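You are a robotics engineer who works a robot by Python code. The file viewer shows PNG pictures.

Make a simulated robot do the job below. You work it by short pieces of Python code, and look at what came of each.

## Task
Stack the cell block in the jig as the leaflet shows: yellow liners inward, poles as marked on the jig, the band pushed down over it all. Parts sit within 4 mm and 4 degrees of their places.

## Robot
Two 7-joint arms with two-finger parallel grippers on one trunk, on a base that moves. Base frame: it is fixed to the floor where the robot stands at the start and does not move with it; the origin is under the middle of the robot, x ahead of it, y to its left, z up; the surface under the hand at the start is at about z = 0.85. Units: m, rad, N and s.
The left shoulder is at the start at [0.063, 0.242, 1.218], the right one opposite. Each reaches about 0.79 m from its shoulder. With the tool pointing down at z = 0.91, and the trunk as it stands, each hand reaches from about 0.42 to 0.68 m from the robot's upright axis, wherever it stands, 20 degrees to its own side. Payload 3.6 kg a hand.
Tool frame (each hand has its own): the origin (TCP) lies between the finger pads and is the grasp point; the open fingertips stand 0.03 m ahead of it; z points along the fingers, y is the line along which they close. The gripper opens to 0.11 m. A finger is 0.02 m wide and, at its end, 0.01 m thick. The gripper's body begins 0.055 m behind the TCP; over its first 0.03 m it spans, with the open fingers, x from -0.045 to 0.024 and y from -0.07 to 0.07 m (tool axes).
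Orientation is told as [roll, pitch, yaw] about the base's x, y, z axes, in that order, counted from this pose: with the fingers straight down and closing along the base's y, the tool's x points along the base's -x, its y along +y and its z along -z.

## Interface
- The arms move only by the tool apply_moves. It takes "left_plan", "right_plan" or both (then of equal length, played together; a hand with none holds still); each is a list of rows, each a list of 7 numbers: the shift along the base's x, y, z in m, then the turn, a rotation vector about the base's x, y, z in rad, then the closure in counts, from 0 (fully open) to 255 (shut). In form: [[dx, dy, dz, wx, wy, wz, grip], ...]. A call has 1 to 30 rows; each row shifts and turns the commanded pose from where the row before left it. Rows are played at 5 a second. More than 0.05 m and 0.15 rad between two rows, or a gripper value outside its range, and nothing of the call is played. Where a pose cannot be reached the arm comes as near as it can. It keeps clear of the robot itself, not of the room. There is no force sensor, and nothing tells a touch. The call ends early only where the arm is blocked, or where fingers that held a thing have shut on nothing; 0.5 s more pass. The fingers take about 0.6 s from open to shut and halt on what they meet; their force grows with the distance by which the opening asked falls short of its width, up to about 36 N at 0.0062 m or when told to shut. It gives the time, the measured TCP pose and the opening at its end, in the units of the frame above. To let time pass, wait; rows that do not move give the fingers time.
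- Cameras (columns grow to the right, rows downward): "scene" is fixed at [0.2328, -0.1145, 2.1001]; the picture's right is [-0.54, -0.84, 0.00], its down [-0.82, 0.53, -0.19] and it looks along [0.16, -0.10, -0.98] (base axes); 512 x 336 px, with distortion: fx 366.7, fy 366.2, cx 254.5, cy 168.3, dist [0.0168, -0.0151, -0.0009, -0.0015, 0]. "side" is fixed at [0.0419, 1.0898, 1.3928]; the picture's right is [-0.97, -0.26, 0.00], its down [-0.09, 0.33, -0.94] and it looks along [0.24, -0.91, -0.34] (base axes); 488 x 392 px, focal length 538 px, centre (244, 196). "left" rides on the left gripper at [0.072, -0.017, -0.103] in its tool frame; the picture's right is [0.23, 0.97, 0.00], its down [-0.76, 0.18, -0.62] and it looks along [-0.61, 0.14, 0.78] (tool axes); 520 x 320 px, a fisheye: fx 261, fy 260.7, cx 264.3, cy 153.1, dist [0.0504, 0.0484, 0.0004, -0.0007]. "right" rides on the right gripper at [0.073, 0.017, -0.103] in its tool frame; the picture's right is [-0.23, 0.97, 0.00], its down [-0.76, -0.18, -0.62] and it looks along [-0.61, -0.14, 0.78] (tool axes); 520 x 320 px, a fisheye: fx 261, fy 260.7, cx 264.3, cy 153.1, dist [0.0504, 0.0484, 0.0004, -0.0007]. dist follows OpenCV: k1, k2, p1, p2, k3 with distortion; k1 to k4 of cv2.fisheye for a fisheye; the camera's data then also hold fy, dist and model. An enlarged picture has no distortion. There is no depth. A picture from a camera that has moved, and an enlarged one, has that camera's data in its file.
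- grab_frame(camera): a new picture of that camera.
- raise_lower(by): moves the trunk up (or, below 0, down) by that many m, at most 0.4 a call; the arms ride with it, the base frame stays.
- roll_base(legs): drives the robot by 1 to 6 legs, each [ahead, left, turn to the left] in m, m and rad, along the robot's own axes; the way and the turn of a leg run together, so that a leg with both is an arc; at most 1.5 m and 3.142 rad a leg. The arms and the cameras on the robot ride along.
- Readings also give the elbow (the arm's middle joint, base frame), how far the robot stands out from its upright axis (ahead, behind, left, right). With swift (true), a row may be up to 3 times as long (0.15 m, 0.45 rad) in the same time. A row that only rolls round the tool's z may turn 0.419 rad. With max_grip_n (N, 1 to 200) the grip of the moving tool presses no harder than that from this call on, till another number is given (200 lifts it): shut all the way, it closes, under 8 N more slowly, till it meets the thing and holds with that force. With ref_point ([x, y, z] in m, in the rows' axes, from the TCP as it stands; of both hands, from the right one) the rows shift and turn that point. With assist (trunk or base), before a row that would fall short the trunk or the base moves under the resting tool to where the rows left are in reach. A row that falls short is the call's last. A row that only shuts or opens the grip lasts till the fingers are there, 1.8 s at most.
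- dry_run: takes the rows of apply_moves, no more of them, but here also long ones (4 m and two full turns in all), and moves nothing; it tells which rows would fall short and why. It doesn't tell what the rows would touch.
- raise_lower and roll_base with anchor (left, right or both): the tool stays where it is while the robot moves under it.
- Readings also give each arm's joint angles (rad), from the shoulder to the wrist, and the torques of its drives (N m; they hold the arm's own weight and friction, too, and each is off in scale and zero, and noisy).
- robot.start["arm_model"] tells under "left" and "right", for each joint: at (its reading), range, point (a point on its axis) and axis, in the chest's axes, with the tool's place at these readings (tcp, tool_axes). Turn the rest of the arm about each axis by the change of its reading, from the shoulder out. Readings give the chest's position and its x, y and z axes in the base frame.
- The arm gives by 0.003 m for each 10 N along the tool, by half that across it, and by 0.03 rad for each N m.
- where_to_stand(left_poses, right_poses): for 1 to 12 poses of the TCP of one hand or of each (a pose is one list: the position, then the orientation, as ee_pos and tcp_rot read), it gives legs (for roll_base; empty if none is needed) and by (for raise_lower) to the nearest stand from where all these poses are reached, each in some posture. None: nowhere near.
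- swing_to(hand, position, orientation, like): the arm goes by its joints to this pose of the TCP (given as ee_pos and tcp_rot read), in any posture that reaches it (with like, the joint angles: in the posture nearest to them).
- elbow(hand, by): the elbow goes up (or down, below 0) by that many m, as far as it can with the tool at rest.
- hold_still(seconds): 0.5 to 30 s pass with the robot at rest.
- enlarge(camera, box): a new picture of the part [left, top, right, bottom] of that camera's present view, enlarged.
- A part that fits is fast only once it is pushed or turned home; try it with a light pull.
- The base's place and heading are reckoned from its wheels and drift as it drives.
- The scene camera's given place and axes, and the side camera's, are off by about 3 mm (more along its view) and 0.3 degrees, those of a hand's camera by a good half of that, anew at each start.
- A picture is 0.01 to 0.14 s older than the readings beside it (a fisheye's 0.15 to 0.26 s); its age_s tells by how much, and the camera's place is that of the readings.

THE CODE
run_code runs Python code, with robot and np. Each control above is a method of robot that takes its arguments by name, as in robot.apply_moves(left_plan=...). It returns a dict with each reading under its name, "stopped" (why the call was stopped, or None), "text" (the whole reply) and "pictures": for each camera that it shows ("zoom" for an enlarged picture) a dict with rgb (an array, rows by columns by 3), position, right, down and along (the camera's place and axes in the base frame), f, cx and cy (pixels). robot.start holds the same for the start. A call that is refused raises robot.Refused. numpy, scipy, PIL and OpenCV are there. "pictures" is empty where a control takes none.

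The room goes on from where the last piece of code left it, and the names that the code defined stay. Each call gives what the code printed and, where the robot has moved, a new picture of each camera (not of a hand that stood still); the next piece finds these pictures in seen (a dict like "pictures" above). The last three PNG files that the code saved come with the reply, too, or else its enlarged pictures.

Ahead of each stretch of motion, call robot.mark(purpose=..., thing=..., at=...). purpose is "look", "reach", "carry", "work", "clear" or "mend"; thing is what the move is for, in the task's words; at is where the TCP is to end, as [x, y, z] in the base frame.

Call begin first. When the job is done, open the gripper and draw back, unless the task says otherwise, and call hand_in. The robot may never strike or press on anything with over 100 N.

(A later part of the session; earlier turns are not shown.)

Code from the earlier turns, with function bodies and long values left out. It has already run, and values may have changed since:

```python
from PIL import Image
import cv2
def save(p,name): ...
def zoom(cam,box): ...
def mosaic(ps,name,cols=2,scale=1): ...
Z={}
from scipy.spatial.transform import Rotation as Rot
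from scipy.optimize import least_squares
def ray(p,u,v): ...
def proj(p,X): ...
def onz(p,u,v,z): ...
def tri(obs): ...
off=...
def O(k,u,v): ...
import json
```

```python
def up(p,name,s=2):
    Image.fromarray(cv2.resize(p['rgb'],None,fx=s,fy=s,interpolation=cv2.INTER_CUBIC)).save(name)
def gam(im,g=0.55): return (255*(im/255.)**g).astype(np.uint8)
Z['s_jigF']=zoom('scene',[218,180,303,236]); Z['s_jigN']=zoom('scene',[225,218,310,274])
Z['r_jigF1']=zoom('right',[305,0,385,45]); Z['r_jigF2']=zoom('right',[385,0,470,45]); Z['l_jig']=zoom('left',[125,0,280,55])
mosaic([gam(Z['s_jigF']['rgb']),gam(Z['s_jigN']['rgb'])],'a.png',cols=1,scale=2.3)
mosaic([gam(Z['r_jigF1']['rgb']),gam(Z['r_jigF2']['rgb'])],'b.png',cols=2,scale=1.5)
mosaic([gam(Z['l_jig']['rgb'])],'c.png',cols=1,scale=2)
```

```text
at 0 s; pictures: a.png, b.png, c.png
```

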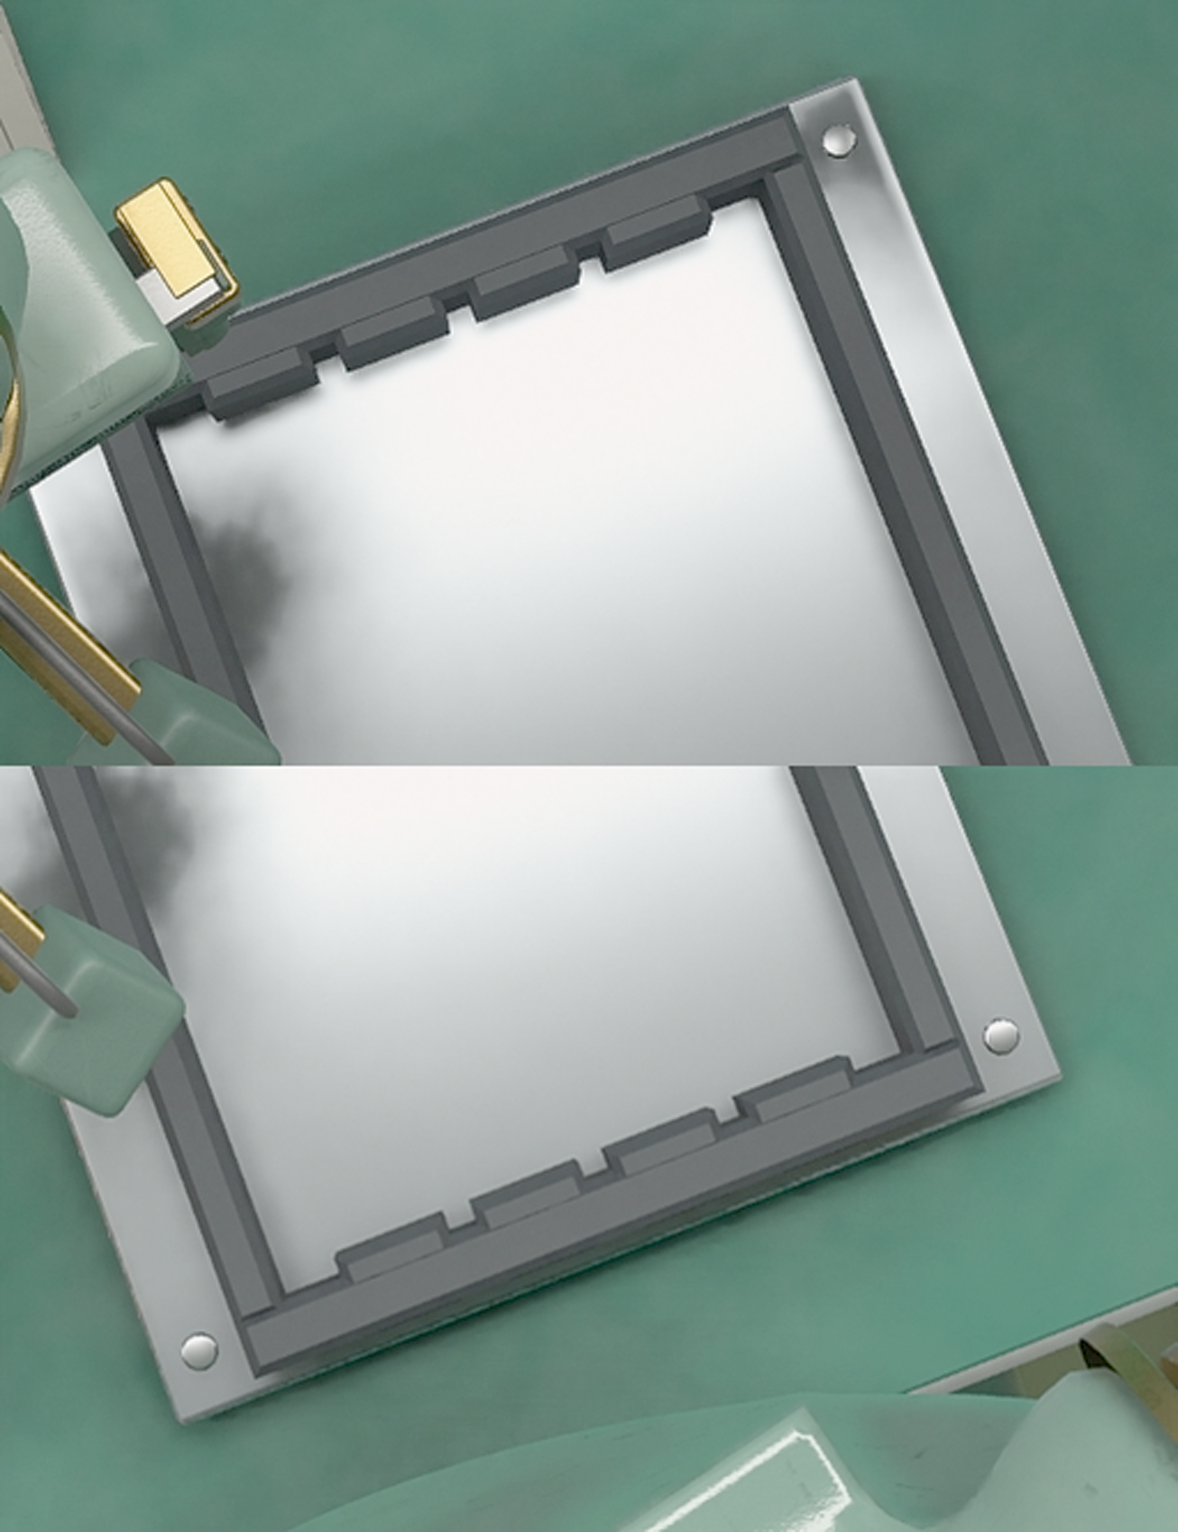

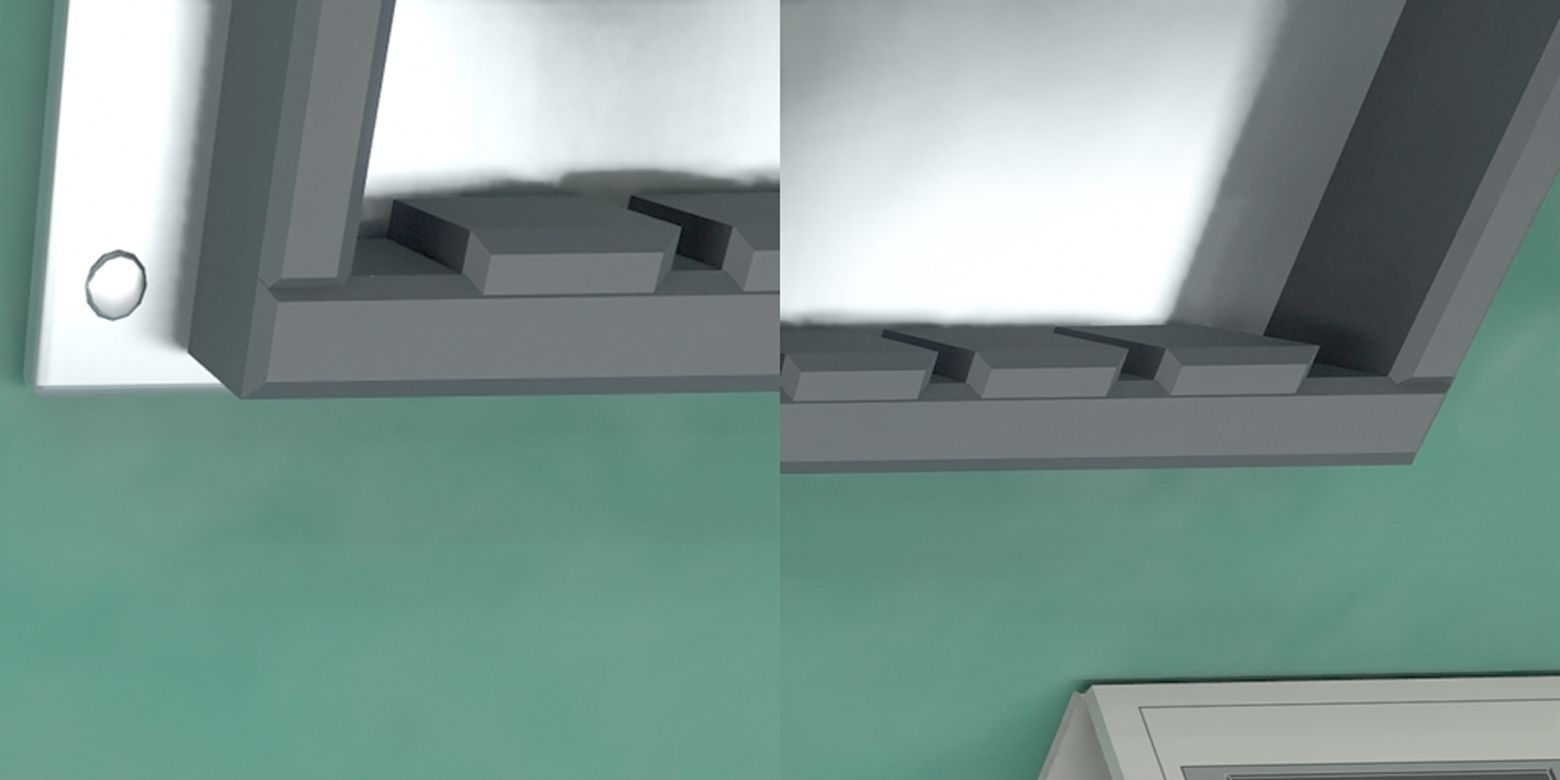

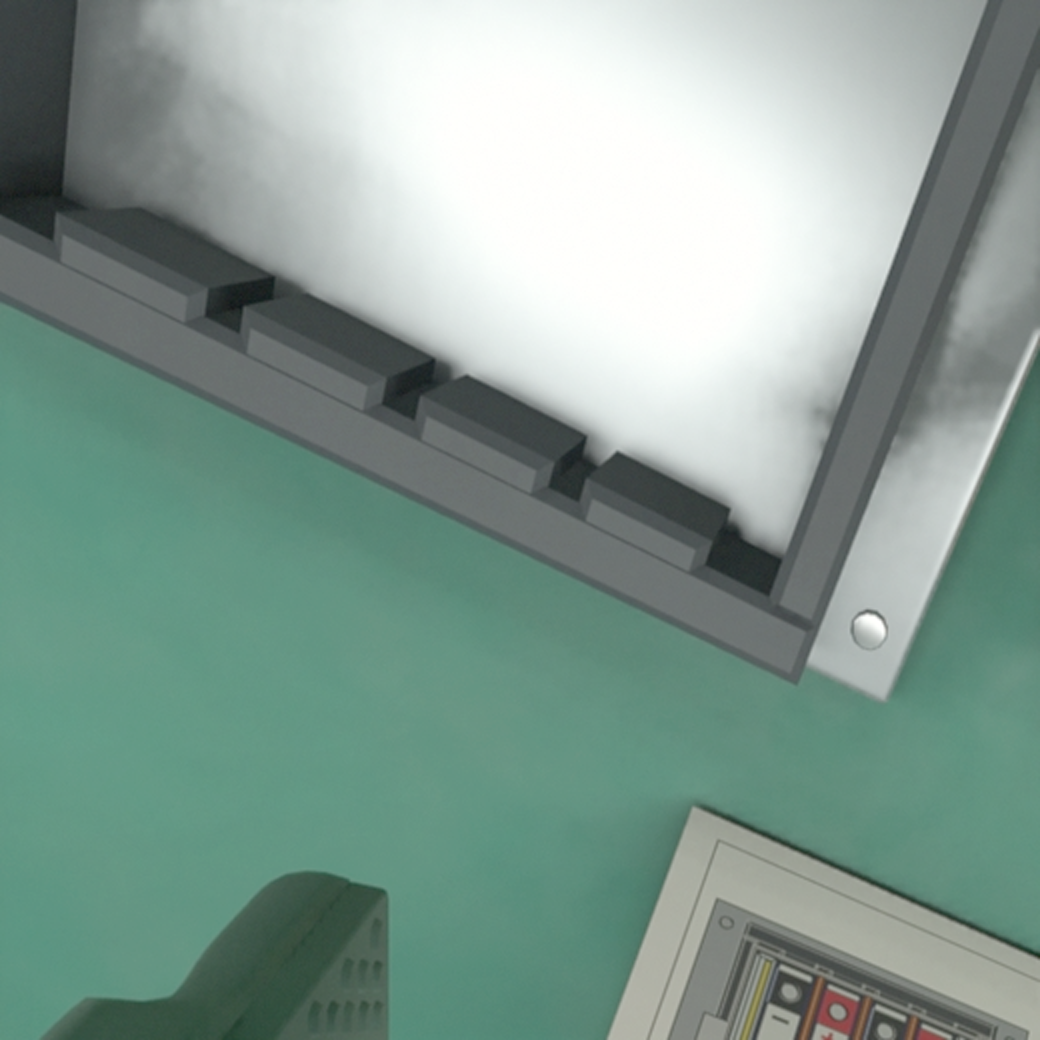

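```python
# ---- bundle framework
PR={}   # name -> [value array, prior mean, sigma]
def addp(n,v,s=None):
    v=np.atleast_1d(np.array(v,float)); PR[n]=[v.copy(),v.copy(),None if s is None else np.broadcast_to(np.array(s,float),v.shape)]
def V(n): 
    v=PR[n][0]; return v if len(v)>1 else v[0]
dg=np.pi/180
for c in ('scene','side'): addp('cam_'+c,np.zeros(6),[.003,.003,.005]+[.3*dg]*3)
for c in ('left','right'): addp('cam_'+c,np.zeros(6),[.0015,.0015,.002]+[.17*dg]*3)
def Rz(a): return np.array([[np.cos(a),-np.sin(a),0],[np.sin(a),np.cos(a),0],[0,0,1]])
def rod(w): return cv2.Rodrigues(np.array(w,float))[0]
def cor(p):
    R=np.stack([p['right'],p['down'],p['along']],1); e=V('cam_'+p['cam'])
    o=p['position']+R@e[:3]; R=R@rod(e[3:])
    if p['cam'] in('left','right'):
        if p.get('shot') in PR:
            s=V(p['shot']); Q=rod(s[3:]); o=p['tcp']+Q@(o-p['tcp'])+s[:3]; R=Q@R
        if p['stand'] in PR:
            s=V(p['stand']); Q=Rz(s[2]); o=Q@o+[s[0],s[1],0]; R=Q@R
    q=dict(p); q.update(position=o,right=R[:,0],down=R[:,1],along=R[:,2]); return q
for k,p in Z.items(): p['cam']={'s':'scene','d':'side','r':'right','l':'left'}[k[0]]; p['stand']='st0'
OBS=[] # (key,u,v,fn,sigma_px)
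def solve(verbose=True):
    names=list(PR); sz=[len(PR[n][0]) for n in names]
    def setx(x):
        i=0
        for n,s in zip(names,sz): PR[n][0]=x[i:i+s].copy(); i+=s
    keys=set(o[0] for o in OBS)
    def res(x):
        setx(x); C={k:cor(Z[k]) for k in keys}
        r=[(proj(C[k],fn())-[u,v])/s for k,u,v,fn,s in OBS]
        r+=[(v-m)/s for v,m,s in PR.values() if s is not None]
        return np.concatenate(r)
    S=least_squares(res,np.concatenate([PR[n][0] for n in names]),loss='soft_l1',f_scale=2,x_scale=1e-3,max_nfev=25); r=res(S.x)
    e=r[:2*len(OBS)].reshape(-1,2)
    cov=np.linalg.pinv(S.jac.T@S.jac); sd=np.sqrt(np.diag(cov)); global SD; SD={}; i=0
    for n,s in zip(names,sz): SD[n]=sd[i:i+s]; i+=s
    if verbose:
        print('rms',np.sqrt((e**2).mean()))
        for o,ee in zip(OBS,e):
            if np.abs(ee).max()>2.5: print(' outlier',o[0],round(o[1]),round(o[2]),ee)
def freept(n,obs,s=1.2):
    addp('pt_'+n,tri([(cor(Z[k]),u,v) for k,u,v in obs])[0])
    for k,u,v in obs: OBS.append((k,u,v,(lambda n=n:V('pt_'+n)),s))
def O(k,u,v): return (k,(u-off[k][0])/1.5,(v-off[k][1])/1.5)
for n,o in {'c1+':[O('s_cells',385,854),O('r_cells',429,356),O('d_cells',505,826)],'c1-':[O('s_cells',331,705),O('r_cells',540,537),O('d_cells',289,797)],
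 'c2+':[O('s_cells',474,835),O('r_cells',264,341),O('d_cells',579,801)],'c2-':[O('s_cells',408,689),O('r_cells',421,527),O('d_cells',357,774)],
 'c3-':[O('s_cells',552,773),O('r_cells',139,381),O('d_cells',593,766)],'c3+':[O('s_cells',468,638),O('r_cells',337,554),O('d_cells',368,749)],
 'c1o':[O('s_cells',355,784),O('r_cells',504,444),O('d_cells',396,831)],'c2o':[O('s_cells',437,766),O('r_cells',366,431),O('d_cells',467,806)],'c3o':[O('s_cells',505,710),O('r_cells',264,465),O('d_cells',479,775)],
 'c4-':[O('s_cells',252,597),O('d_cells',89,784)],
 's1n':[O('s_rack',1314,311),O('d_rack',1382,129),O('l_rack',1117,862)],
 's2n':[O('s_rack',1236,342),O('d_rack',1338,170),O('l_rack',1207,931)],
 's3n':[O('s_rack',1156,373),O('d_rack',1292,212),O('l_rack',1290,994)],
 's1f':[O('d_rack',1063,68),O('l_rack',880,1246)],
 's2f':[O('d_rack',1012,104),O('l_rack',956,1284)],
 's3f':[O('d_rack',960,142),O('l_rack',1027,1317)],
 'e1n':[O('s_rack',1056,399),O('d_rack',1218,205),O('l_rack',1391,1086)],
 'e2n':[O('s_rack',964,434),O('d_rack',1156,260),O('l_rack',1467,1147)],
 'e1f':[O('d_rack',911,139),O('l_rack',1125,1356)],
 'e2f':[O('d_rack',840,186),O('l_rack',1194,1391)],
 'rscrew':[O('s_rack',1319,160),O('l_rack',902,1038)],
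 'bscrew':[O('r_band',1170,212),O('d_band',1311,959)],
 'bfl':[O('s_band',886,704),O('d_band',803,885),O('r_band',1470,671)],
 'bfr':[O('s_band',1256,567),O('d_band',1020,767)],
 'bnl':[O('d_band',1208,951),O('r_band',1438,250)],
 'bnr':[O('d_band',1398,820),O('r_band',860,256)]}.items(): freept(n,o)
addp('jig',[.259,-.149,.901,-12*dg])
for n,v in dict(P=.0335,Ai=.077,Ao=.082,hw=.011,Ar=.075,hb=.0135,ch=.002,H=.04,Aw=.093,Bw=.093,c2=.002,As=.085,Bs=.105,zs=.038).items(): addp(n,v,.01)
def J(a,b,z=0):
    j=V('jig'); return j[:3]+Rz(j[3])@[a,b,z]
def rib(k,kind,side,end=1):  # k 1..4 from the left; side +1 left
    def f():
        c=(2.5-k)*V('P')
        if kind=='i': return J(end*V('Ai'),c+side*V('hw'))
        if kind=='o': return J(end*V('Ao'),c+side*V('hw'))
        if kind=='b': return J(end*V('Ar'),c+side*V('hb'),-V('ch'))
        if kind=='f': return J(end*V('Ar'),c+side*V('hb'),-V('H'))
    return f
def wall(e,s,bot=False): return lambda:J(e*V('Aw'),s*V('Bw'),-V('H') if bot else -V('c2'))
def screw(e,s): return lambda:J(e*V('As'),s*V('Bs'),-V('zs'))
def addobs(k,sc,o,L,s=1.0):
    for fn,u,v in L: OBS.append((k,(u-o[0])/sc,(v-o[1])/sc,fn,s))
addobs('r_jigF1',1.5,(0,0),[(rib(4,'i',-1),491,255),(rib(4,'i',1),663,252),(rib(4,'o',-1),483,295),(rib(4,'o',1),656,292),(rib(4,'b',-1),471,229),(rib(4,'b',1),682,227),(rib(4,'f',-1),394,199),(rib(3,'i',-1),752,252),(rib(3,'o',-1),745,291),(rib(3,'b',-1),733,226),(rib(3,'f',-1),632,195),(wall(1,-1),242,398),(wall(1,-1,1),188,350),(screw(1,-1),116,285)])
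addobs('r_jigF2',1.5,(780,0),[(rib(3,'i',-1),799,372),(rib(3,'i',1),926,370),(rib(3,'o',1),917,399),(rib(2,'i',-1),988,368),(rib(2,'i',1),1116,367),(rib(2,'o',-1),978,398),(rib(2,'o',1),1106,397),(rib(1,'i',-1),1182,366),(rib(1,'i',1),1309,363),(rib(1,'o',-1),1171,395),(rib(1,'o',1),1297,392),(rib(1,'b',1),1320,346),(rib(1,'b',-1),1166,348),(rib(1,'f',-1),1058,327),(rib(2,'f',-1),885,330),(wall(1,1),1413,464)])
addobs('l_jig',2,(0,0),[(rib(4,'i',-1),63,235),(rib(4,'i',1),191,295),(rib(4,'o',-1),60,262),(rib(4,'o',1),186,321),(rib(3,'i',-1),251,327),(rib(3,'i',1),369,384),(rib(3,'o',-1),246,352),(rib(3,'o',1),362,409),(rib(2,'i',-1),428,414),(rib(2,'i',1),540,467),(rib(2,'o',-1),421,440),(rib(2,'o',1),532,492),(rib(1,'i',-1),594,497),(rib(1,'i',1),699,547),(rib(1,'o',-1),587,521),(rib(1,'o',1),691,571),(rib(1,'f',1),730,509),(rib(1,'f',-1),617,452),(rib(2,'f',1),586,436),(rib(2,'f',-1),468,376),(rib(3,'f',1),436,358),(rib(4,'f',1),275,277),(wall(1,1),798,685),(screw(1,1),869,630)])
addobs('s_jigF',2.3,(0,0),[(screw(1,-1),839,140),(wall(1,-1),788,104),(rib(4,'o',-1),694,194),(rib(4,'o',1),607,227),(rib(3,'o',-1),562,245),(rib(3,'o',1),473,279),(rib(2,'o',-1),429,296),(rib(2,'o',1),340,330),(rib(1,'o',-1),296,347),(rib(1,'o',1),208,381)])
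addobs('s_jigN',2.3,(0,766),[(screw(-1,-1),1001,1036),(screw(-1,1),199,1351),(wall(-1,-1),985,1091),(wall(-1,1),256,1378),(rib(4,'o',-1,-1),852,1086),(rib(4,'o',1,-1),762,1122),(rib(3,'o',-1,-1),716,1139),(rib(3,'o',1,-1),627,1175),(rib(2,'o',-1,-1),581,1193),(rib(2,'o',1,-1),490,1229),(rib(1,'o',-1,-1),444,1247),(rib(1,'o',1,-1),355,1283)])
addobs('d_jig',1.5,(0,0),[(screw(-1,1),531,481),(wall(-1,1),577,364),(wall(1,1),45,265),(wall(-1,1,1),574,473)])
solve()
for n in PR: print(n,V(n),SD[n])
print(V('jig')[3]/dg)
```

```text
rms 0.495455053289064
cam_scene [-0.0009  0.0014 -0.0031 -0.0016 -0.0017  0.0047] [0.0026 0.0026 0.0031 0.0022 0.0023 0.0018]
cam_side [ 0.0022  0.0001 -0.0008 -0.0007  0.0001  0.0021] [0.0024 0.0023 0.0041 0.0017 0.0017 0.0028]
cam_left [-0.0014  0.0003 -0.0005  0.002   0.0006  0.0045] [0.0013 0.0011 0.0013 0.0024 0.0021 0.002 ]
cam_right [ 0.001  -0.0003  0.001  -0.0007 -0.0023 -0.0044] [0.0013 0.0012 0.0015 0.002  0.0018 0.0018]
pt_c1+ [ 0.3874 -0.6439  0.9604] [0.0018 0.0026 0.0024]
pt_c1- [ 0.491  -0.6761  0.9592] [0.0021 0.0028 0.0025]
pt_c2+ [ 0.3667 -0.7008  0.9598] [0.0018 0.0029 0.0025]
pt_c2- [ 0.4722 -0.7253  0.9595] [0.0021 0.003  0.0025]
pt_c3- [ 0.3729 -0.7695  0.9591] [0.0019 0.0032 0.0026]
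pt_c3+ [ 0.4803 -0.7814  0.9584] [0.0022 0.0033 0.0026]
pt_c1o [ 0.4395 -0.6598  0.9514] [0.0019 0.0027 0.0024]
pt_c2o [ 0.4197 -0.713   0.9513] [0.002  0.0029 0.0025]
pt_c3o [ 0.4271 -0.7752  0.9509] [0.0021 0.0033 0.0026]
pt_c4- [ 0.5833 -0.6768  0.9599] [0.0023 0.003  0.0025]
pt_s1n [0.2223 0.0629 0.9337] [0.0013 0.0015 0.0018]
pt_s2n [0.232  0.1078 0.9333] [0.0013 0.0016 0.0017]
pt_s3n [0.2418 0.153  0.9337] [0.0014 0.0017 0.0017]
pt_s1f [0.3756 0.0303 0.9329] [0.0015 0.0016 0.0018]
pt_s2f [0.3854 0.0756 0.933 ] [0.0015 0.0017 0.0018]
pt_s3f [0.394  0.1204 0.9332] [0.0015 0.0017 0.0018]
pt_e1n [0.2606 0.1997 0.9558] [0.0014 0.0018 0.0017]
pt_e2n [0.272  0.2502 0.9555] [0.0014 0.0019 0.0017]
pt_e1f [0.3963 0.1691 0.9549] [0.0015 0.0018 0.0017]
pt_e2f [0.4076 0.2185 0.9549] [0.0015 0.0019 0.0017]
pt_rscrew [0.2946 0.0244 0.863 ] [0.0016 0.0026 0.0117]
pt_bscrew [ 0.3436 -0.4607  0.8568] [0.0016 0.0018 0.0023]
pt_bfl [ 0.5142 -0.4117  0.8857] [0.0018 0.0017 0.0022]
pt_bfr [ 0.4792 -0.5756  0.884 ] [0.0019 0.0023 0.0025]
pt_bnl [ 0.3635 -0.3794  0.8849] [0.0015 0.0016 0.0021]
pt_bnr [ 0.3287 -0.5423  0.8846] [0.0016 0.0021 0.0024]
jig [ 0.2578 -0.1453  0.9014 -0.2123] [0.0013 0.0012 0.0017 0.0019]
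P 0.03427976941645589 [0.0001]
Ai 0.07715696196509107 [0.0003]
Ao 0.081676816922952 [0.0003]
hw 0.01135501850527504 [0.0001]
Ar 0.0747255405815853 [0.0003]
hb 0.013739046968659263 [0.0001]
ch 0.002479636426070889 [0.0003]
H 0.03877013127765245 [0.0004]
Aw 0.09367196648290499 [0.0003]
Bw 0.09206106945668255 [0.0003]
c2 0.0017290733145150128 [0.0003]
As 0.08485373744378606 [0.0003]
Bs 0.10417461359092275 [0.0004]
zs 0.038206695538637724 [0.0006]
-12.164538364600126
at 0 s; pictures: none, as the robot has not moved
```

```python
def toJ(X):
    j=V('jig'); r=Rz(-j[3])@(np.asarray(X)-j[:3]); r[2]=X[2]; return r
def W(a,b,z):
    X=J(a,b); X[2]=z; return X
for n in PR:
    if n.startswith('pt_'): print(n,toJ(V(n)))
def zm(key,cam,box):
    p=zoom(cam,box); p['cam']=cam; p['stand']=STAND; Z[key]=p; return p
STAND='st0'
def ona(k,u,v,axis,val):
    o,d=ray(cor(Z[k]),u,v); o2=toJ(o); d2=Rz(-V('jig')[3])@d
    return o2+d2*(val-o2[axis])/d2[axis]
zf=V('jig')[2]-V('H')
print('inner wall left floor',ona('r_jigF2',(1263-780)/1.5,335/1.5,2,zf),ona('r_jigF2',(1405-780)/1.5,0,2,zf))
print('inner wall right floor',ona('l_jig',62/2,196/2,2,zf),ona('l_jig',77/2,0,2,zf))
print('table edge',ona('s_rack',(1195-768)/1.5,498/1.5,2,.85),ona('s_jig',550/1.5,441/1.5,2,.85))
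zm('d_ep','side',[205,235,270,305]);zm('d_ep2','side',[163,228,228,298]);zm('l_ep','left',[445,15,500,75]);zm('l_ep2','left',[385,95,445,145])
mosaic([Z['d_ep'],Z['d_ep2'],Z['l_ep'],Z['l_ep2']],'a.png',scale=1.5)
zm('r_lugL','right',[228,90,268,130]);zm('r_lugR','right',[115,95,155,135]);zm('r_bc','right',[215,45,255,85]);zm('d_lug','side',[215,165,275,195])
mosaic([gam(Z[k]['rgb']) for k in ('r_lugL','r_lugR','r_bc','d_lug')],'b.png',scale=1.5)
zm('d_base','side',[250,200,488,392]); up(Z['d_base'],'c.png')
```

```text
pt_c1+ [ 0.2318 -0.4601  0.9604]
pt_c1- [ 0.3398 -0.4698  0.9592]
pt_c2+ [ 0.2235 -0.5201  0.9598]
pt_c2- [ 0.3317 -0.5218  0.9595]
pt_c3- [ 0.244  -0.586   0.9591]
pt_c3+ [ 0.3515 -0.575   0.9584]
pt_c1o [ 0.286  -0.4647  0.9514]
pt_c2o [ 0.2778 -0.5209  0.9513]
pt_c3o [ 0.2982 -0.5801  0.9509]
pt_c4- [ 0.4301 -0.4511  0.9599]
pt_s1n [-0.0786  0.1959  0.9337]
pt_s2n [-0.0786  0.2419  0.9333]
pt_s3n [-0.0785  0.2882  0.9337]
pt_s1f [0.0781 0.1965 0.9329]
pt_s2f [0.0782 0.2428 0.933 ]
pt_s3f [0.0771 0.2884 0.9332]
pt_e1n [-0.07    0.3378  0.9558]
pt_e2n [-0.0695  0.3896  0.9555]
pt_e1f [0.0691 0.3365 0.9549]
pt_e2f [0.0697 0.3871 0.9549]
pt_rscrew [0.0001 0.1736 0.863 ]
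pt_bscrew [ 0.1503 -0.2903  0.8568]
pt_bfl [ 0.3067 -0.2064  0.8857]
pt_bfr [ 0.3071 -0.3741  0.884 ]
pt_bnl [ 0.1526 -0.2067  0.8849]
pt_bnr [ 0.1529 -0.3732  0.8846]
inner wall left floor [0.0767 0.0794 0.8626] [0.0262 0.079  0.8626]
inner wall right floor [ 0.0795 -0.0797  0.8626] [ 0.0462 -0.0798  0.8626]
table edge [-0.1558  0.3086  0.85  ] [-0.1574 -0.0542  0.85  ]
at 0 s; pictures: a.png, b.png, c.png
```

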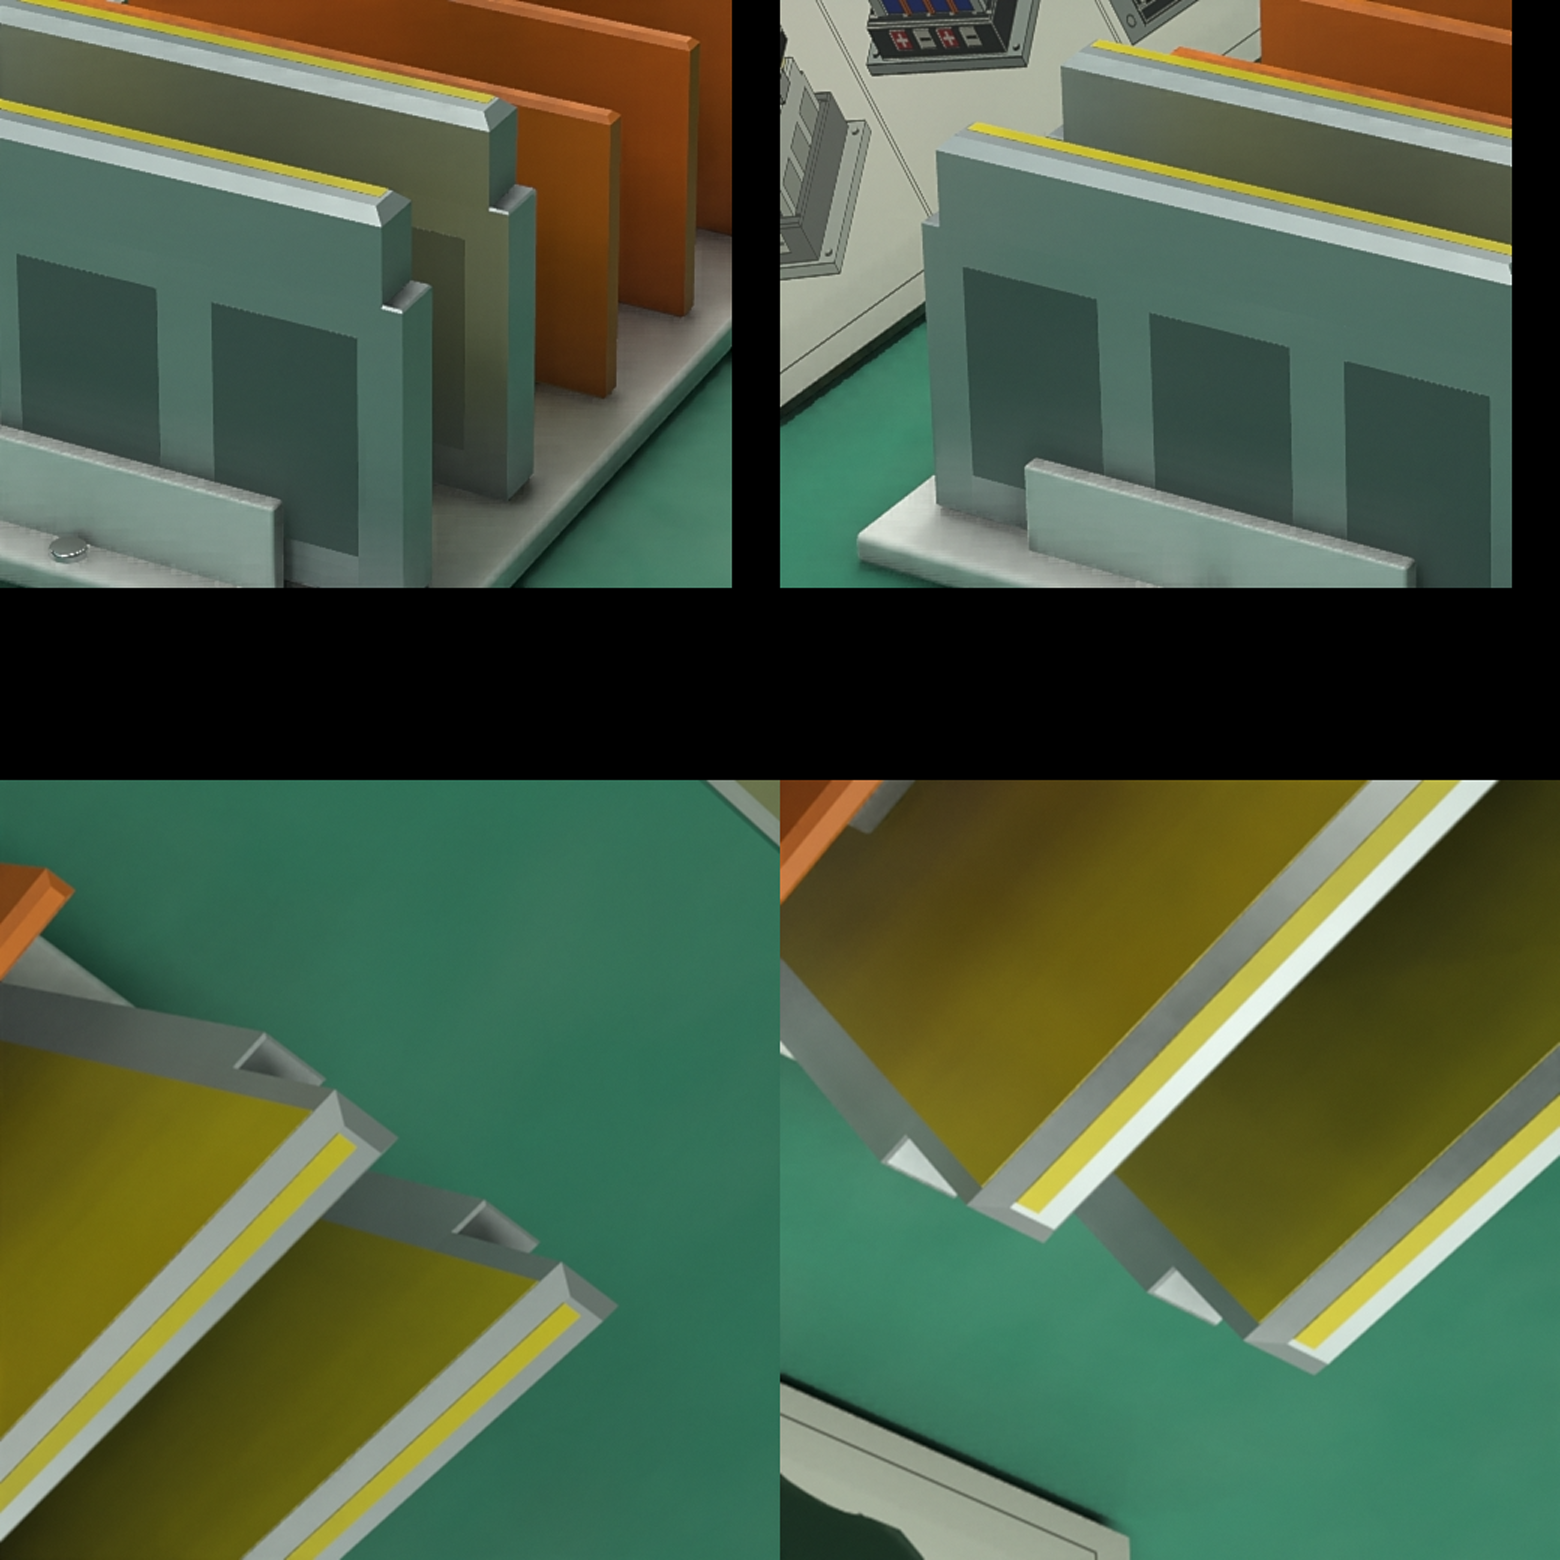

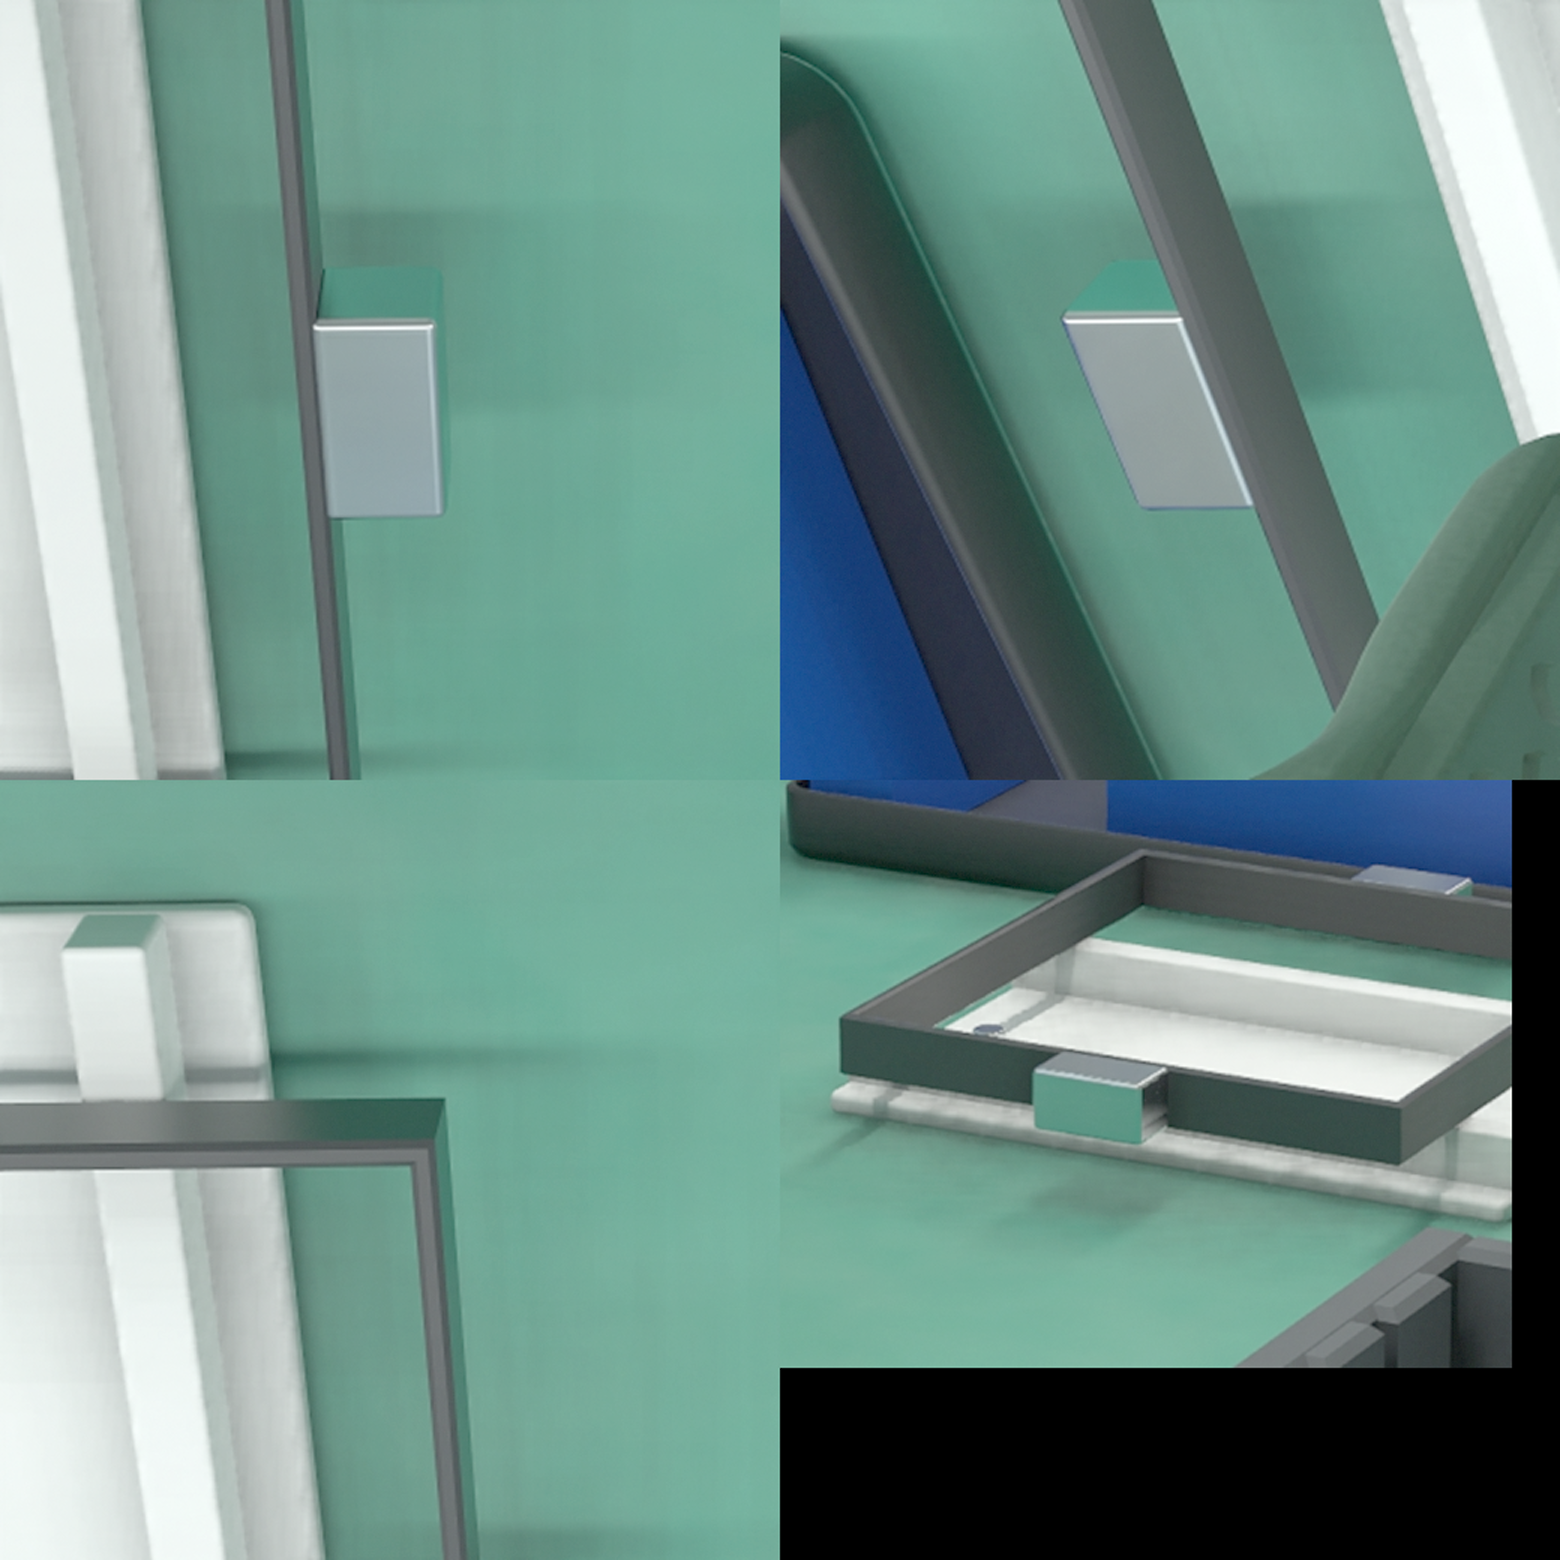

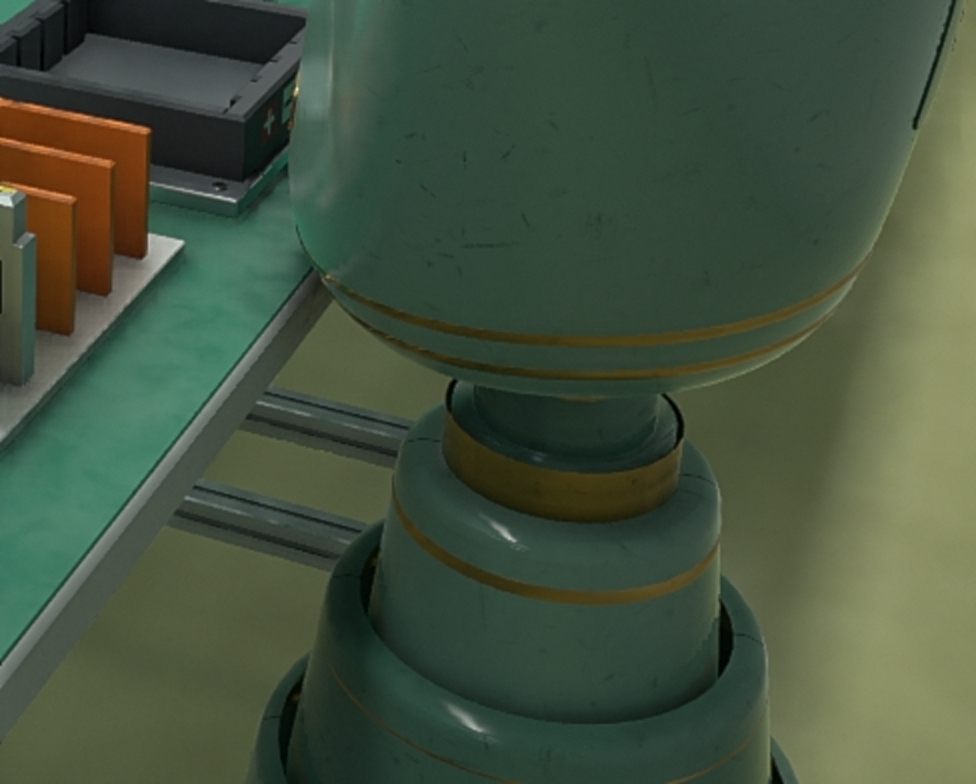

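```python
def T(*obs): 
    X,e=tri([(cor(Z[k]),u,v) for k,u,v in obs]); return toJ(X),e
off.update(d_ep=(0,0),d_ep2=(780,0),l_ep=(0,780),l_ep2=(780,780),r_lugL=(0,0),r_lugR=(780,0),r_bc=(0,780),d_lug=(780,780))
for n,o in {'e1 n in':[O('d_ep',516,105),O('l_ep',334,1089)],'e1 n out':[O('d_ep',488,132),O('l_ep',398,1138)],
'e2 n in':[O('d_ep',411,198),O('l_ep',561,1261)],'e2 n out':[O('d_ep',380,227),O('l_ep',618,1305)],
'e1 f out':[O('d_ep2',1061,65),O('l_ep2',1045,1243)],'e2 f out':[O('d_ep2',936,149),O('l_ep2',1316,1375)],
'e1 sh in':[O('d_ep',536,187),O('l_ep',265,1031)],'e2 sh in':[O('d_ep',432,285),O('l_ep',485,1199)],'e2 sh out':[O('d_ep',401,314),O('l_ep',540,1243)]}.items(): print(n,*T(*o))
print('ep bottom',ona(*O('d_ep',508,499),1,.345),'sep bottom',ona(*O('d_ep',606,398),1,.291),'sep top',ona(*O('d_ep',612,113),1,.2885))
print('lugL',T(O('r_lugL',435,322),O('d_lug',1142,1087)),T(O('r_lugL',445,516),O('d_lug',1033,1070)))
zb=.885
for n,o in dict(lugLin=O('r_lugL',314,322),lugLfar=O('r_lugL',330,517),lugRn=O('r_lugR',1061,318),lugRf=O('r_lugR',1141,509),lugRin=O('r_lugR',1184,318),bin=O('r_bc',412,1165),bout=O('r_bc',436,1140),bin2=O('r_lugL',293,322)).items(): print(n,ona(*o,2,zb))
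print('band h',ona(*O('d_lug',1401,1104),1,-.2065),ona(*O('d_lug',1400,1164),1,-.2065))
print('c1 corners',[ona(*O('r_cells',*q),2,.951) for q in [(389,299),(457,305)]],[ona(*O('s_cells',*q),2,.951) for q in [(298,692),(337,681),(374,890),(411,878)]])
print('c1 side',T(O('r_cells',457,305),O('d_cells',530,869)),T(O('r_cells',595,194),O('d_cells',527,1055)))
print('c4',ona(*O('s_cells',252,597),2,.9595),ona(*O('s_cells',398,543),2,.9595),ona(*O('s_cells',322,576),2,.9513))
YJ=V('jig')[3]
def P6(a,b,z,y=0): return [float(q) for q in list(W(a,b,z))+[0,0,YJ+y]]
L=[P6(0,.39,.97),P6(0,.39,1.09),P6(0,.196,.95),P6(0,.07,.97),P6(0,-.07,.97,-np.pi),P6(0,-.07,1.09,-np.pi),P6(0,-.034,.96)]
Rr=[P6(.286,-.465,.97),P6(.298,-.58,.97),P6(.43,-.505,.97,-np.pi/2),P6(.43,-.505,1.09,-np.pi/2),P6(0,.05,.97),P6(0,.05,1.09),P6(0,-.05,.97)]
BL=[P6(.23,-.195,.895,-np.pi/2),P6(0,.095,.96,-np.pi/2)];BR=[P6(.23,-.385,.895,np.pi/2),P6(0,-.095,.96,np.pi/2)]
for l,r in [(L,None),(None,Rr),(BL,BR),(BL,Rr+BR),(L+BL,Rr+BR)]:
    kw={}
    if l: kw['left_poses']=l
    if r: kw['right_poses']=r
    print(robot.where_to_stand(**kw)['text'])
```

```text
e1 n in [-0.074   0.3318  0.953 ] [0.0001 0.0001]
e1 n out [-0.0741  0.3464  0.9527] [0.0001 0.0001]
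e2 n in [-0.0741  0.3839  0.9532] [0.0002 0.0002]
e2 n out [-0.0741  0.3984  0.9529] [0.0002 0.0002]
e1 f out [0.074  0.3454 0.953 ] [0.0006 0.0006]
e2 f out [0.0739 0.3975 0.9532] [0.0006 0.0006]
e1 sh in [-0.0791  0.3318  0.9337] [0.0001 0.0001]
e2 sh in [-0.0792  0.3841  0.9336] [0.0002 0.0002]
e2 sh out [-0.0791  0.3985  0.9335] [0.0002 0.0002]
ep bottom [-0.079   0.345   0.8603] sep bottom [-0.0788  0.291   0.8595] sep top [-0.0782  0.2885  0.9334]
lugL (array([ 0.2149, -0.1915,  0.8857]), array([0.0005, 0.0005])) (array([ 0.2443, -0.1913,  0.8855]), array([0., 0.]))
lugLin [ 0.2157 -0.2069  0.885 ]
lugLfar [ 0.2447 -0.2068  0.885 ]
lugRn [ 0.2161 -0.3887  0.885 ]
lugRf [ 0.2448 -0.3887  0.885 ]
lugRin [ 0.2163 -0.3729  0.885 ]
bin [ 0.155  -0.2096  0.885 ]
bout [ 0.1522 -0.2066  0.885 ]
bin2 [ 0.2156 -0.2096  0.885 ]
band h [ 0.1519 -0.2065  0.8861] [ 0.1519 -0.2065  0.8707]
c1 corners [array([ 0.2109, -0.4706,  0.951 ]), array([ 0.2139, -0.446 ,  0.951 ])] [array([ 0.3597, -0.4561,  0.951 ]), array([ 0.3575, -0.4837,  0.951 ]), array([ 0.2142, -0.4467,  0.951 ]), array([ 0.213 , -0.4728,  0.951 ])]
c1 side (array([ 0.217 , -0.4516,  0.9456]), array([0.0004, 0.0004])) (array([ 0.2082, -0.4342,  0.869 ]), array([0.0004, 0.0004]))
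c4 [ 0.4306 -0.4511  0.9595] [ 0.4314 -0.559   0.9595] [ 0.431  -0.505   0.9513]
legs: [[-0.075, -0.075, 0.0]]
by: 0.0
legs: [[-0.075, -0.375, 0.0], [0.0, 0.0, 1.047]]
by: 0.0
legs: [[-0.075, -0.3, 0.0], [0.0, 0.0, -0.262]]
by: 0.0
legs: None
by: None
legs: None
by: None
at 0 s; pictures: scene, side
```

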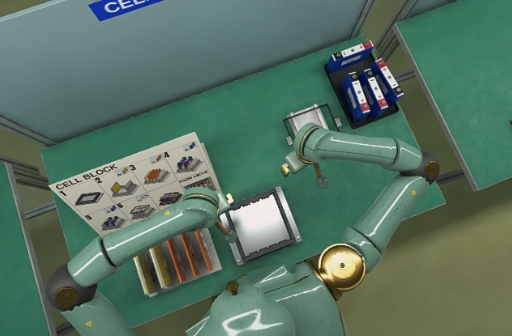

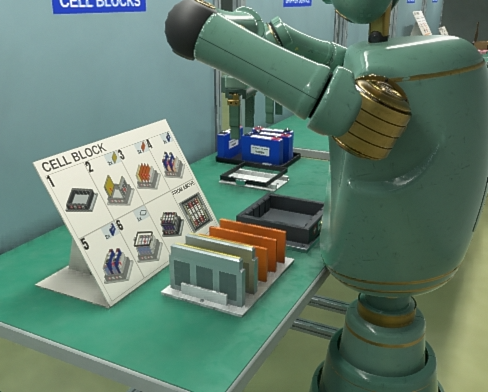

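```python
LAST=dict(robot.start)
R0=np.diag([-1.,1,-1])
def rpy2R(e): return Rot.from_euler('xyz',e)
def pose(h): return np.array(LAST[h+'_ee_pos']),rpy2R(LAST[h+'_tcp_rot'])
def cnt(w): return float(np.clip(255*(1-w/0.11),0,255))
GR={'left':0.,'right':0.}
def st():
    return V(STAND) if STAND in PR else np.zeros(3)
def w2o(X): s=st(); return Rz(-s[2])@(np.asarray(X)-[s[0],s[1],0])
def o2w(X): s=st(); return Rz(s[2])@np.asarray(X)+[s[0],s[1],0]
def OJ(a,b,z): return w2o(W(a,b,z))
def yawO(y): return V('jig')[3]+y-st()[2]
YAW={'left':0.,'right':0.}
def cur(h):
    e=np.array(LAST[h+'_tcp_rot'],float); e[2]+=2*np.pi*np.round((YAW[h]-e[2])/(2*np.pi))
    return np.r_[LAST[h+'_ee_pos'],e,GR[h]]
def curJ(h):
    c=cur(h); return np.r_[toJ(o2w(c[:3])),c[3:5],c[5]-yawO(0)]
def wp(a,b,z,y,g,r=0,p=0): return np.r_[OJ(a,b,z),r,p,yawO(y),g]
def spline(pts,rad=0.04,v=0.045,w=0.14,n=None,ramp=2.5):
    pts=[np.array(q,float) for q in pts]
    def L(d): return max(np.linalg.norm(d[:3])/v,np.linalg.norm(d[3:6])/w,1e-6)
    D=[pts[0]]; rad=np.broadcast_to(rad,len(pts)-2) if len(pts)>2 else []
    def line(q): 
        a=D[-1]; D.extend(a+(q-a)*t for t in np.linspace(0,1,20)[1:])
    for i in range(1,len(pts)-1):
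        a,b,c=pts[i-1:i+2]
        f1=min(rad[i-1]/max(np.linalg.norm((a-b)[:3]),1e-6),.5 if i>1 else .95); f2=min(rad[i-1]/max(np.linalg.norm((c-b)[:3]),1e-6),.5 if i<len(pts)-2 else .95)
        p=b+(a-b)*f1;q=b+(c-b)*f2; line(p)
        D.extend((1-t)**2*p+2*t*(1-t)*b+t*t*q for t in np.linspace(0,1,20)[1:])
    line(pts[-1]); D=np.array(D)
    s=np.r_[0,np.cumsum([L(d) for d in np.diff(D,axis=0)])]
    def prof(n):
        k=np.arange(n)+.5; return np.minimum(1,np.minimum(k+.3,n-k)/ramp)
    if n is None:
        n=1
        while prof(n).sum()<s[-1]: n+=1
    t=np.r_[0,np.cumsum(prof(n))]; t*=s[-1]/t[-1]
    return np.stack([np.interp(t,s,D[:,j]) for j in range(7)],1)
def torows(S):
    return [[float(x) for x in np.r_[b[:3]-a[:3],(rpy2R(b[3:6])*rpy2R(a[3:6]).inv()).as_rotvec(),b[6]]] for a,b in zip(S[:-1],S[1:])]
def upd(r):
    for k,v in r.items():
        if k not in('pictures',): LAST[k]=v
    if r.get('stopped'): print('STOPPED',r['stopped'],r['text'])
    return r
def show(h): print(h,'J',curJ(h),'open',LAST[h+'_opening'],'q',LAST[h+'_joint angles'],'tau',LAST[h+'_joint torques'],'t',LAST['time'])
def play(plans,**kw):
    n=len(next(iter(plans.values())))-1; rows={h:torows(S) for h,S in plans.items()}
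    for i in range(0,n,30):
        r=upd(robot.apply_moves(**{h+'_plan':rows[h][i:i+30] for h in plans},**kw))
        if r.get('stopped'): break
    for h,S in plans.items(): GR[h]=S[-1,6]; YAW[h]=S[-1,5]; show(h)
    return r
def go(h,wps,max_grip_n=None,**kw):
    k={} if max_grip_n is None else dict(max_grip_n=max_grip_n)
    return play({h:spline([cur(h)]+list(wps),**kw)},**k)
def dry(h,wps,stand=None):
    S=[np.array(q) for q in wps]
    if stand is not None:
        c=np.array(LAST['robot x, y, heading'])
        for q in S:
            q[:3]=Rz(c[2]-stand[2])@(q[:3]-[stand[0],stand[1],0])+[c[0],c[1],0]; q[5]+=c[2]-stand[2]
    S=[cur(h)]+S; S2=[S[0]]
    for a,b in zip(S[:-1],S[1:]):
        if abs(a[5]-b[5])>2.5: S2.append((a+b)/2)
        S2.append(b)
    return robot.dry_run(**{h+'_plan':torows(S2)})
pi=np.pi
seq=[wp(0,.339,1.03,0,0),wp(0,.339,.95,0,0),wp(0,.339,1.06,0,0),wp(0,.072,1.06,0,0),wp(0,.072,.955,0,0),wp(0,.072,1.03,0,0),wp(0,.391,1.03,0,0),wp(0,.391,.95,0,0),wp(0,.391,1.06,0,0),wp(0,-.072,1.08,-pi,0),wp(0,-.072,.955,-pi,0),wp(0,-.072,1.03,-pi,0),wp(0,.196,1.03,0,0),wp(0,.196,.93,0,0),wp(0,.196,1.06,0,0),wp(0,-.034,1.06,0,0),wp(0,-.034,.935,0,0)]
for s in [(-.14,-.05,0),(-.17,-.05,0),(-.12,-.08,0)]:
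    r=dry('left',seq,s); print(s,r['text'])
print(r.keys())
# leaflet corners
pS=dict(robot.start['pictures']['side'],cam='side'); Z['d0']=pS
zm('s_leaf','scene',[45,125,225,245]); zm('d_leaf','side',[25,110,225,310])
print(T(('s_leaf',18,166),('d_leaf',64,102)),T(('s_leaf',420,18),('d_leaf',324,18)),ona('d_leaf',217,384,2,.85),ona('l_jig',693/2,806/2,2,.85))
```

```text
(-0.14, -0.05, 0) every row is in reach
(-0.17, -0.05, 0) every row is in reach
(-0.12, -0.08, 0) every row is in reach
dict_keys(['stopped', 'text', 'every row is in reach', 'pictures'])
(array([0.297 , 0.4973, 1.1159]), array([0.0012, 0.0012])) (array([0.2969, 0.0792, 1.1156]), array([0.0019, 0.0019])) [0.1512 0.4888 0.85  ] [0.1483 0.0797 0.85  ]
at 0 s; pictures: scene, side, 050_zoom.png, 051_zoom.png
```

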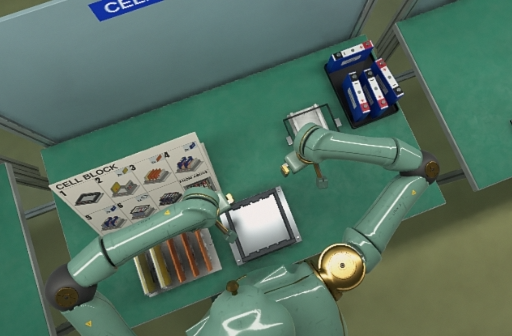

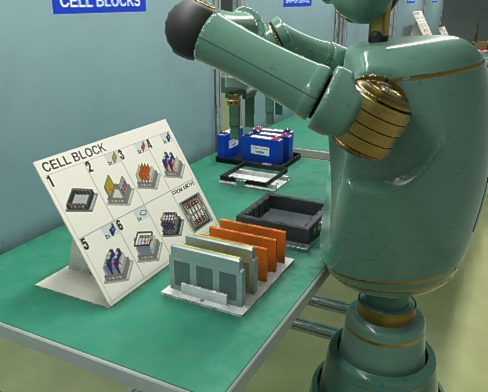

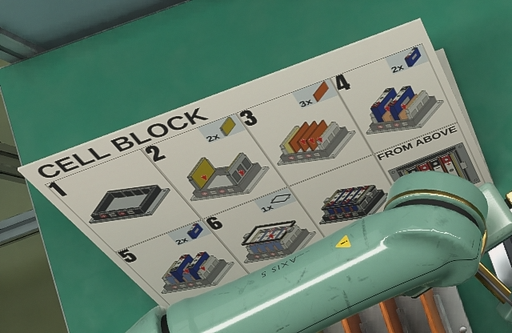

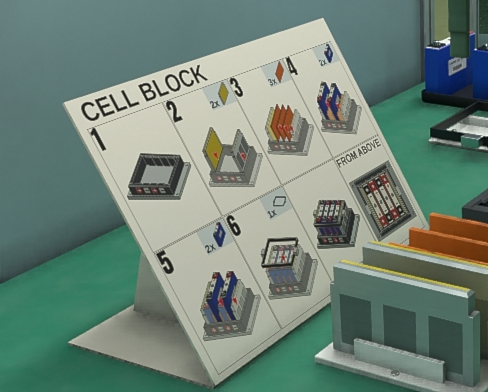

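```python
def mark(purpose,thing,at): robot.mark(purpose=purpose,thing=thing,at=[float(x) for x in at[:3]])
mark('reach','end plate with yellow liner',OJ(0,.339,.95))
r=upd(robot.roll_base(legs=[[-0.145,-0.045,0]])); print(r['text'])
STAND='st1'; addp('st1',[0,0,0],[.005,.005,.01])
zm('d_front','side',[285,200,340,255]); zm('l1_jig','left',[100,0,380,200]); zm('r1_jig','right',[330,0,520,150])
up({'rgb':gam(Z['d_front']['rgb'])},'a.png');up({'rgb':gam(Z['l1_jig']['rgb'])},'b.png');up({'rgb':gam(Z['r1_jig']['rgb'])},'c.png')
```

```text
time: 1.8
left_ee_pos: [0.1966, -0.0949, 1.144]
left_tcp_rot: [-0.001, 0.0, -0.002]
left_opening: 0.11
left_joint angles: [2.128, 0.089, -1.614, 1.791, 2.55, -1.78, 2.225]
left_joint torques: [11.47, 4.12, 6.52, -4.3, -0.07, 0.16, 0.1]
left_elbow: [0.1988, 0.1955, 1.3485]
right_ee_pos: [0.1845, -0.3844, 1.1162]
right_tcp_rot: [0.0, -0.001, 0.0]
right_opening: 0.11
right_joint angles: [1.461, 1.37, -0.972, 2.297, 2.7, -2.4, 1.855]
right_joint torques: [5.67, 2.71, 5.25, -0.56, -0.07, 0.2, 0.02]
right_elbow: [0.0001, -0.5869, 1.2135]
trunk travel left (down, up): [-0.333, 0.43]
robot x, y, heading: [-0.1499, -0.0452, -0.003]
stands out: [0.422, 0.293, 0.306, 0.613]
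chest position: [-0.1045, -0.0465, 1.2188]
chest axes: [[0.9929, -0.0016, -0.1192], [0.0017, 1.0, 0.0005], [0.1192, -0.0007, 0.9929]]
at 2 s; pictures: scene, right, left, side, a.png, b.png, c.png
```

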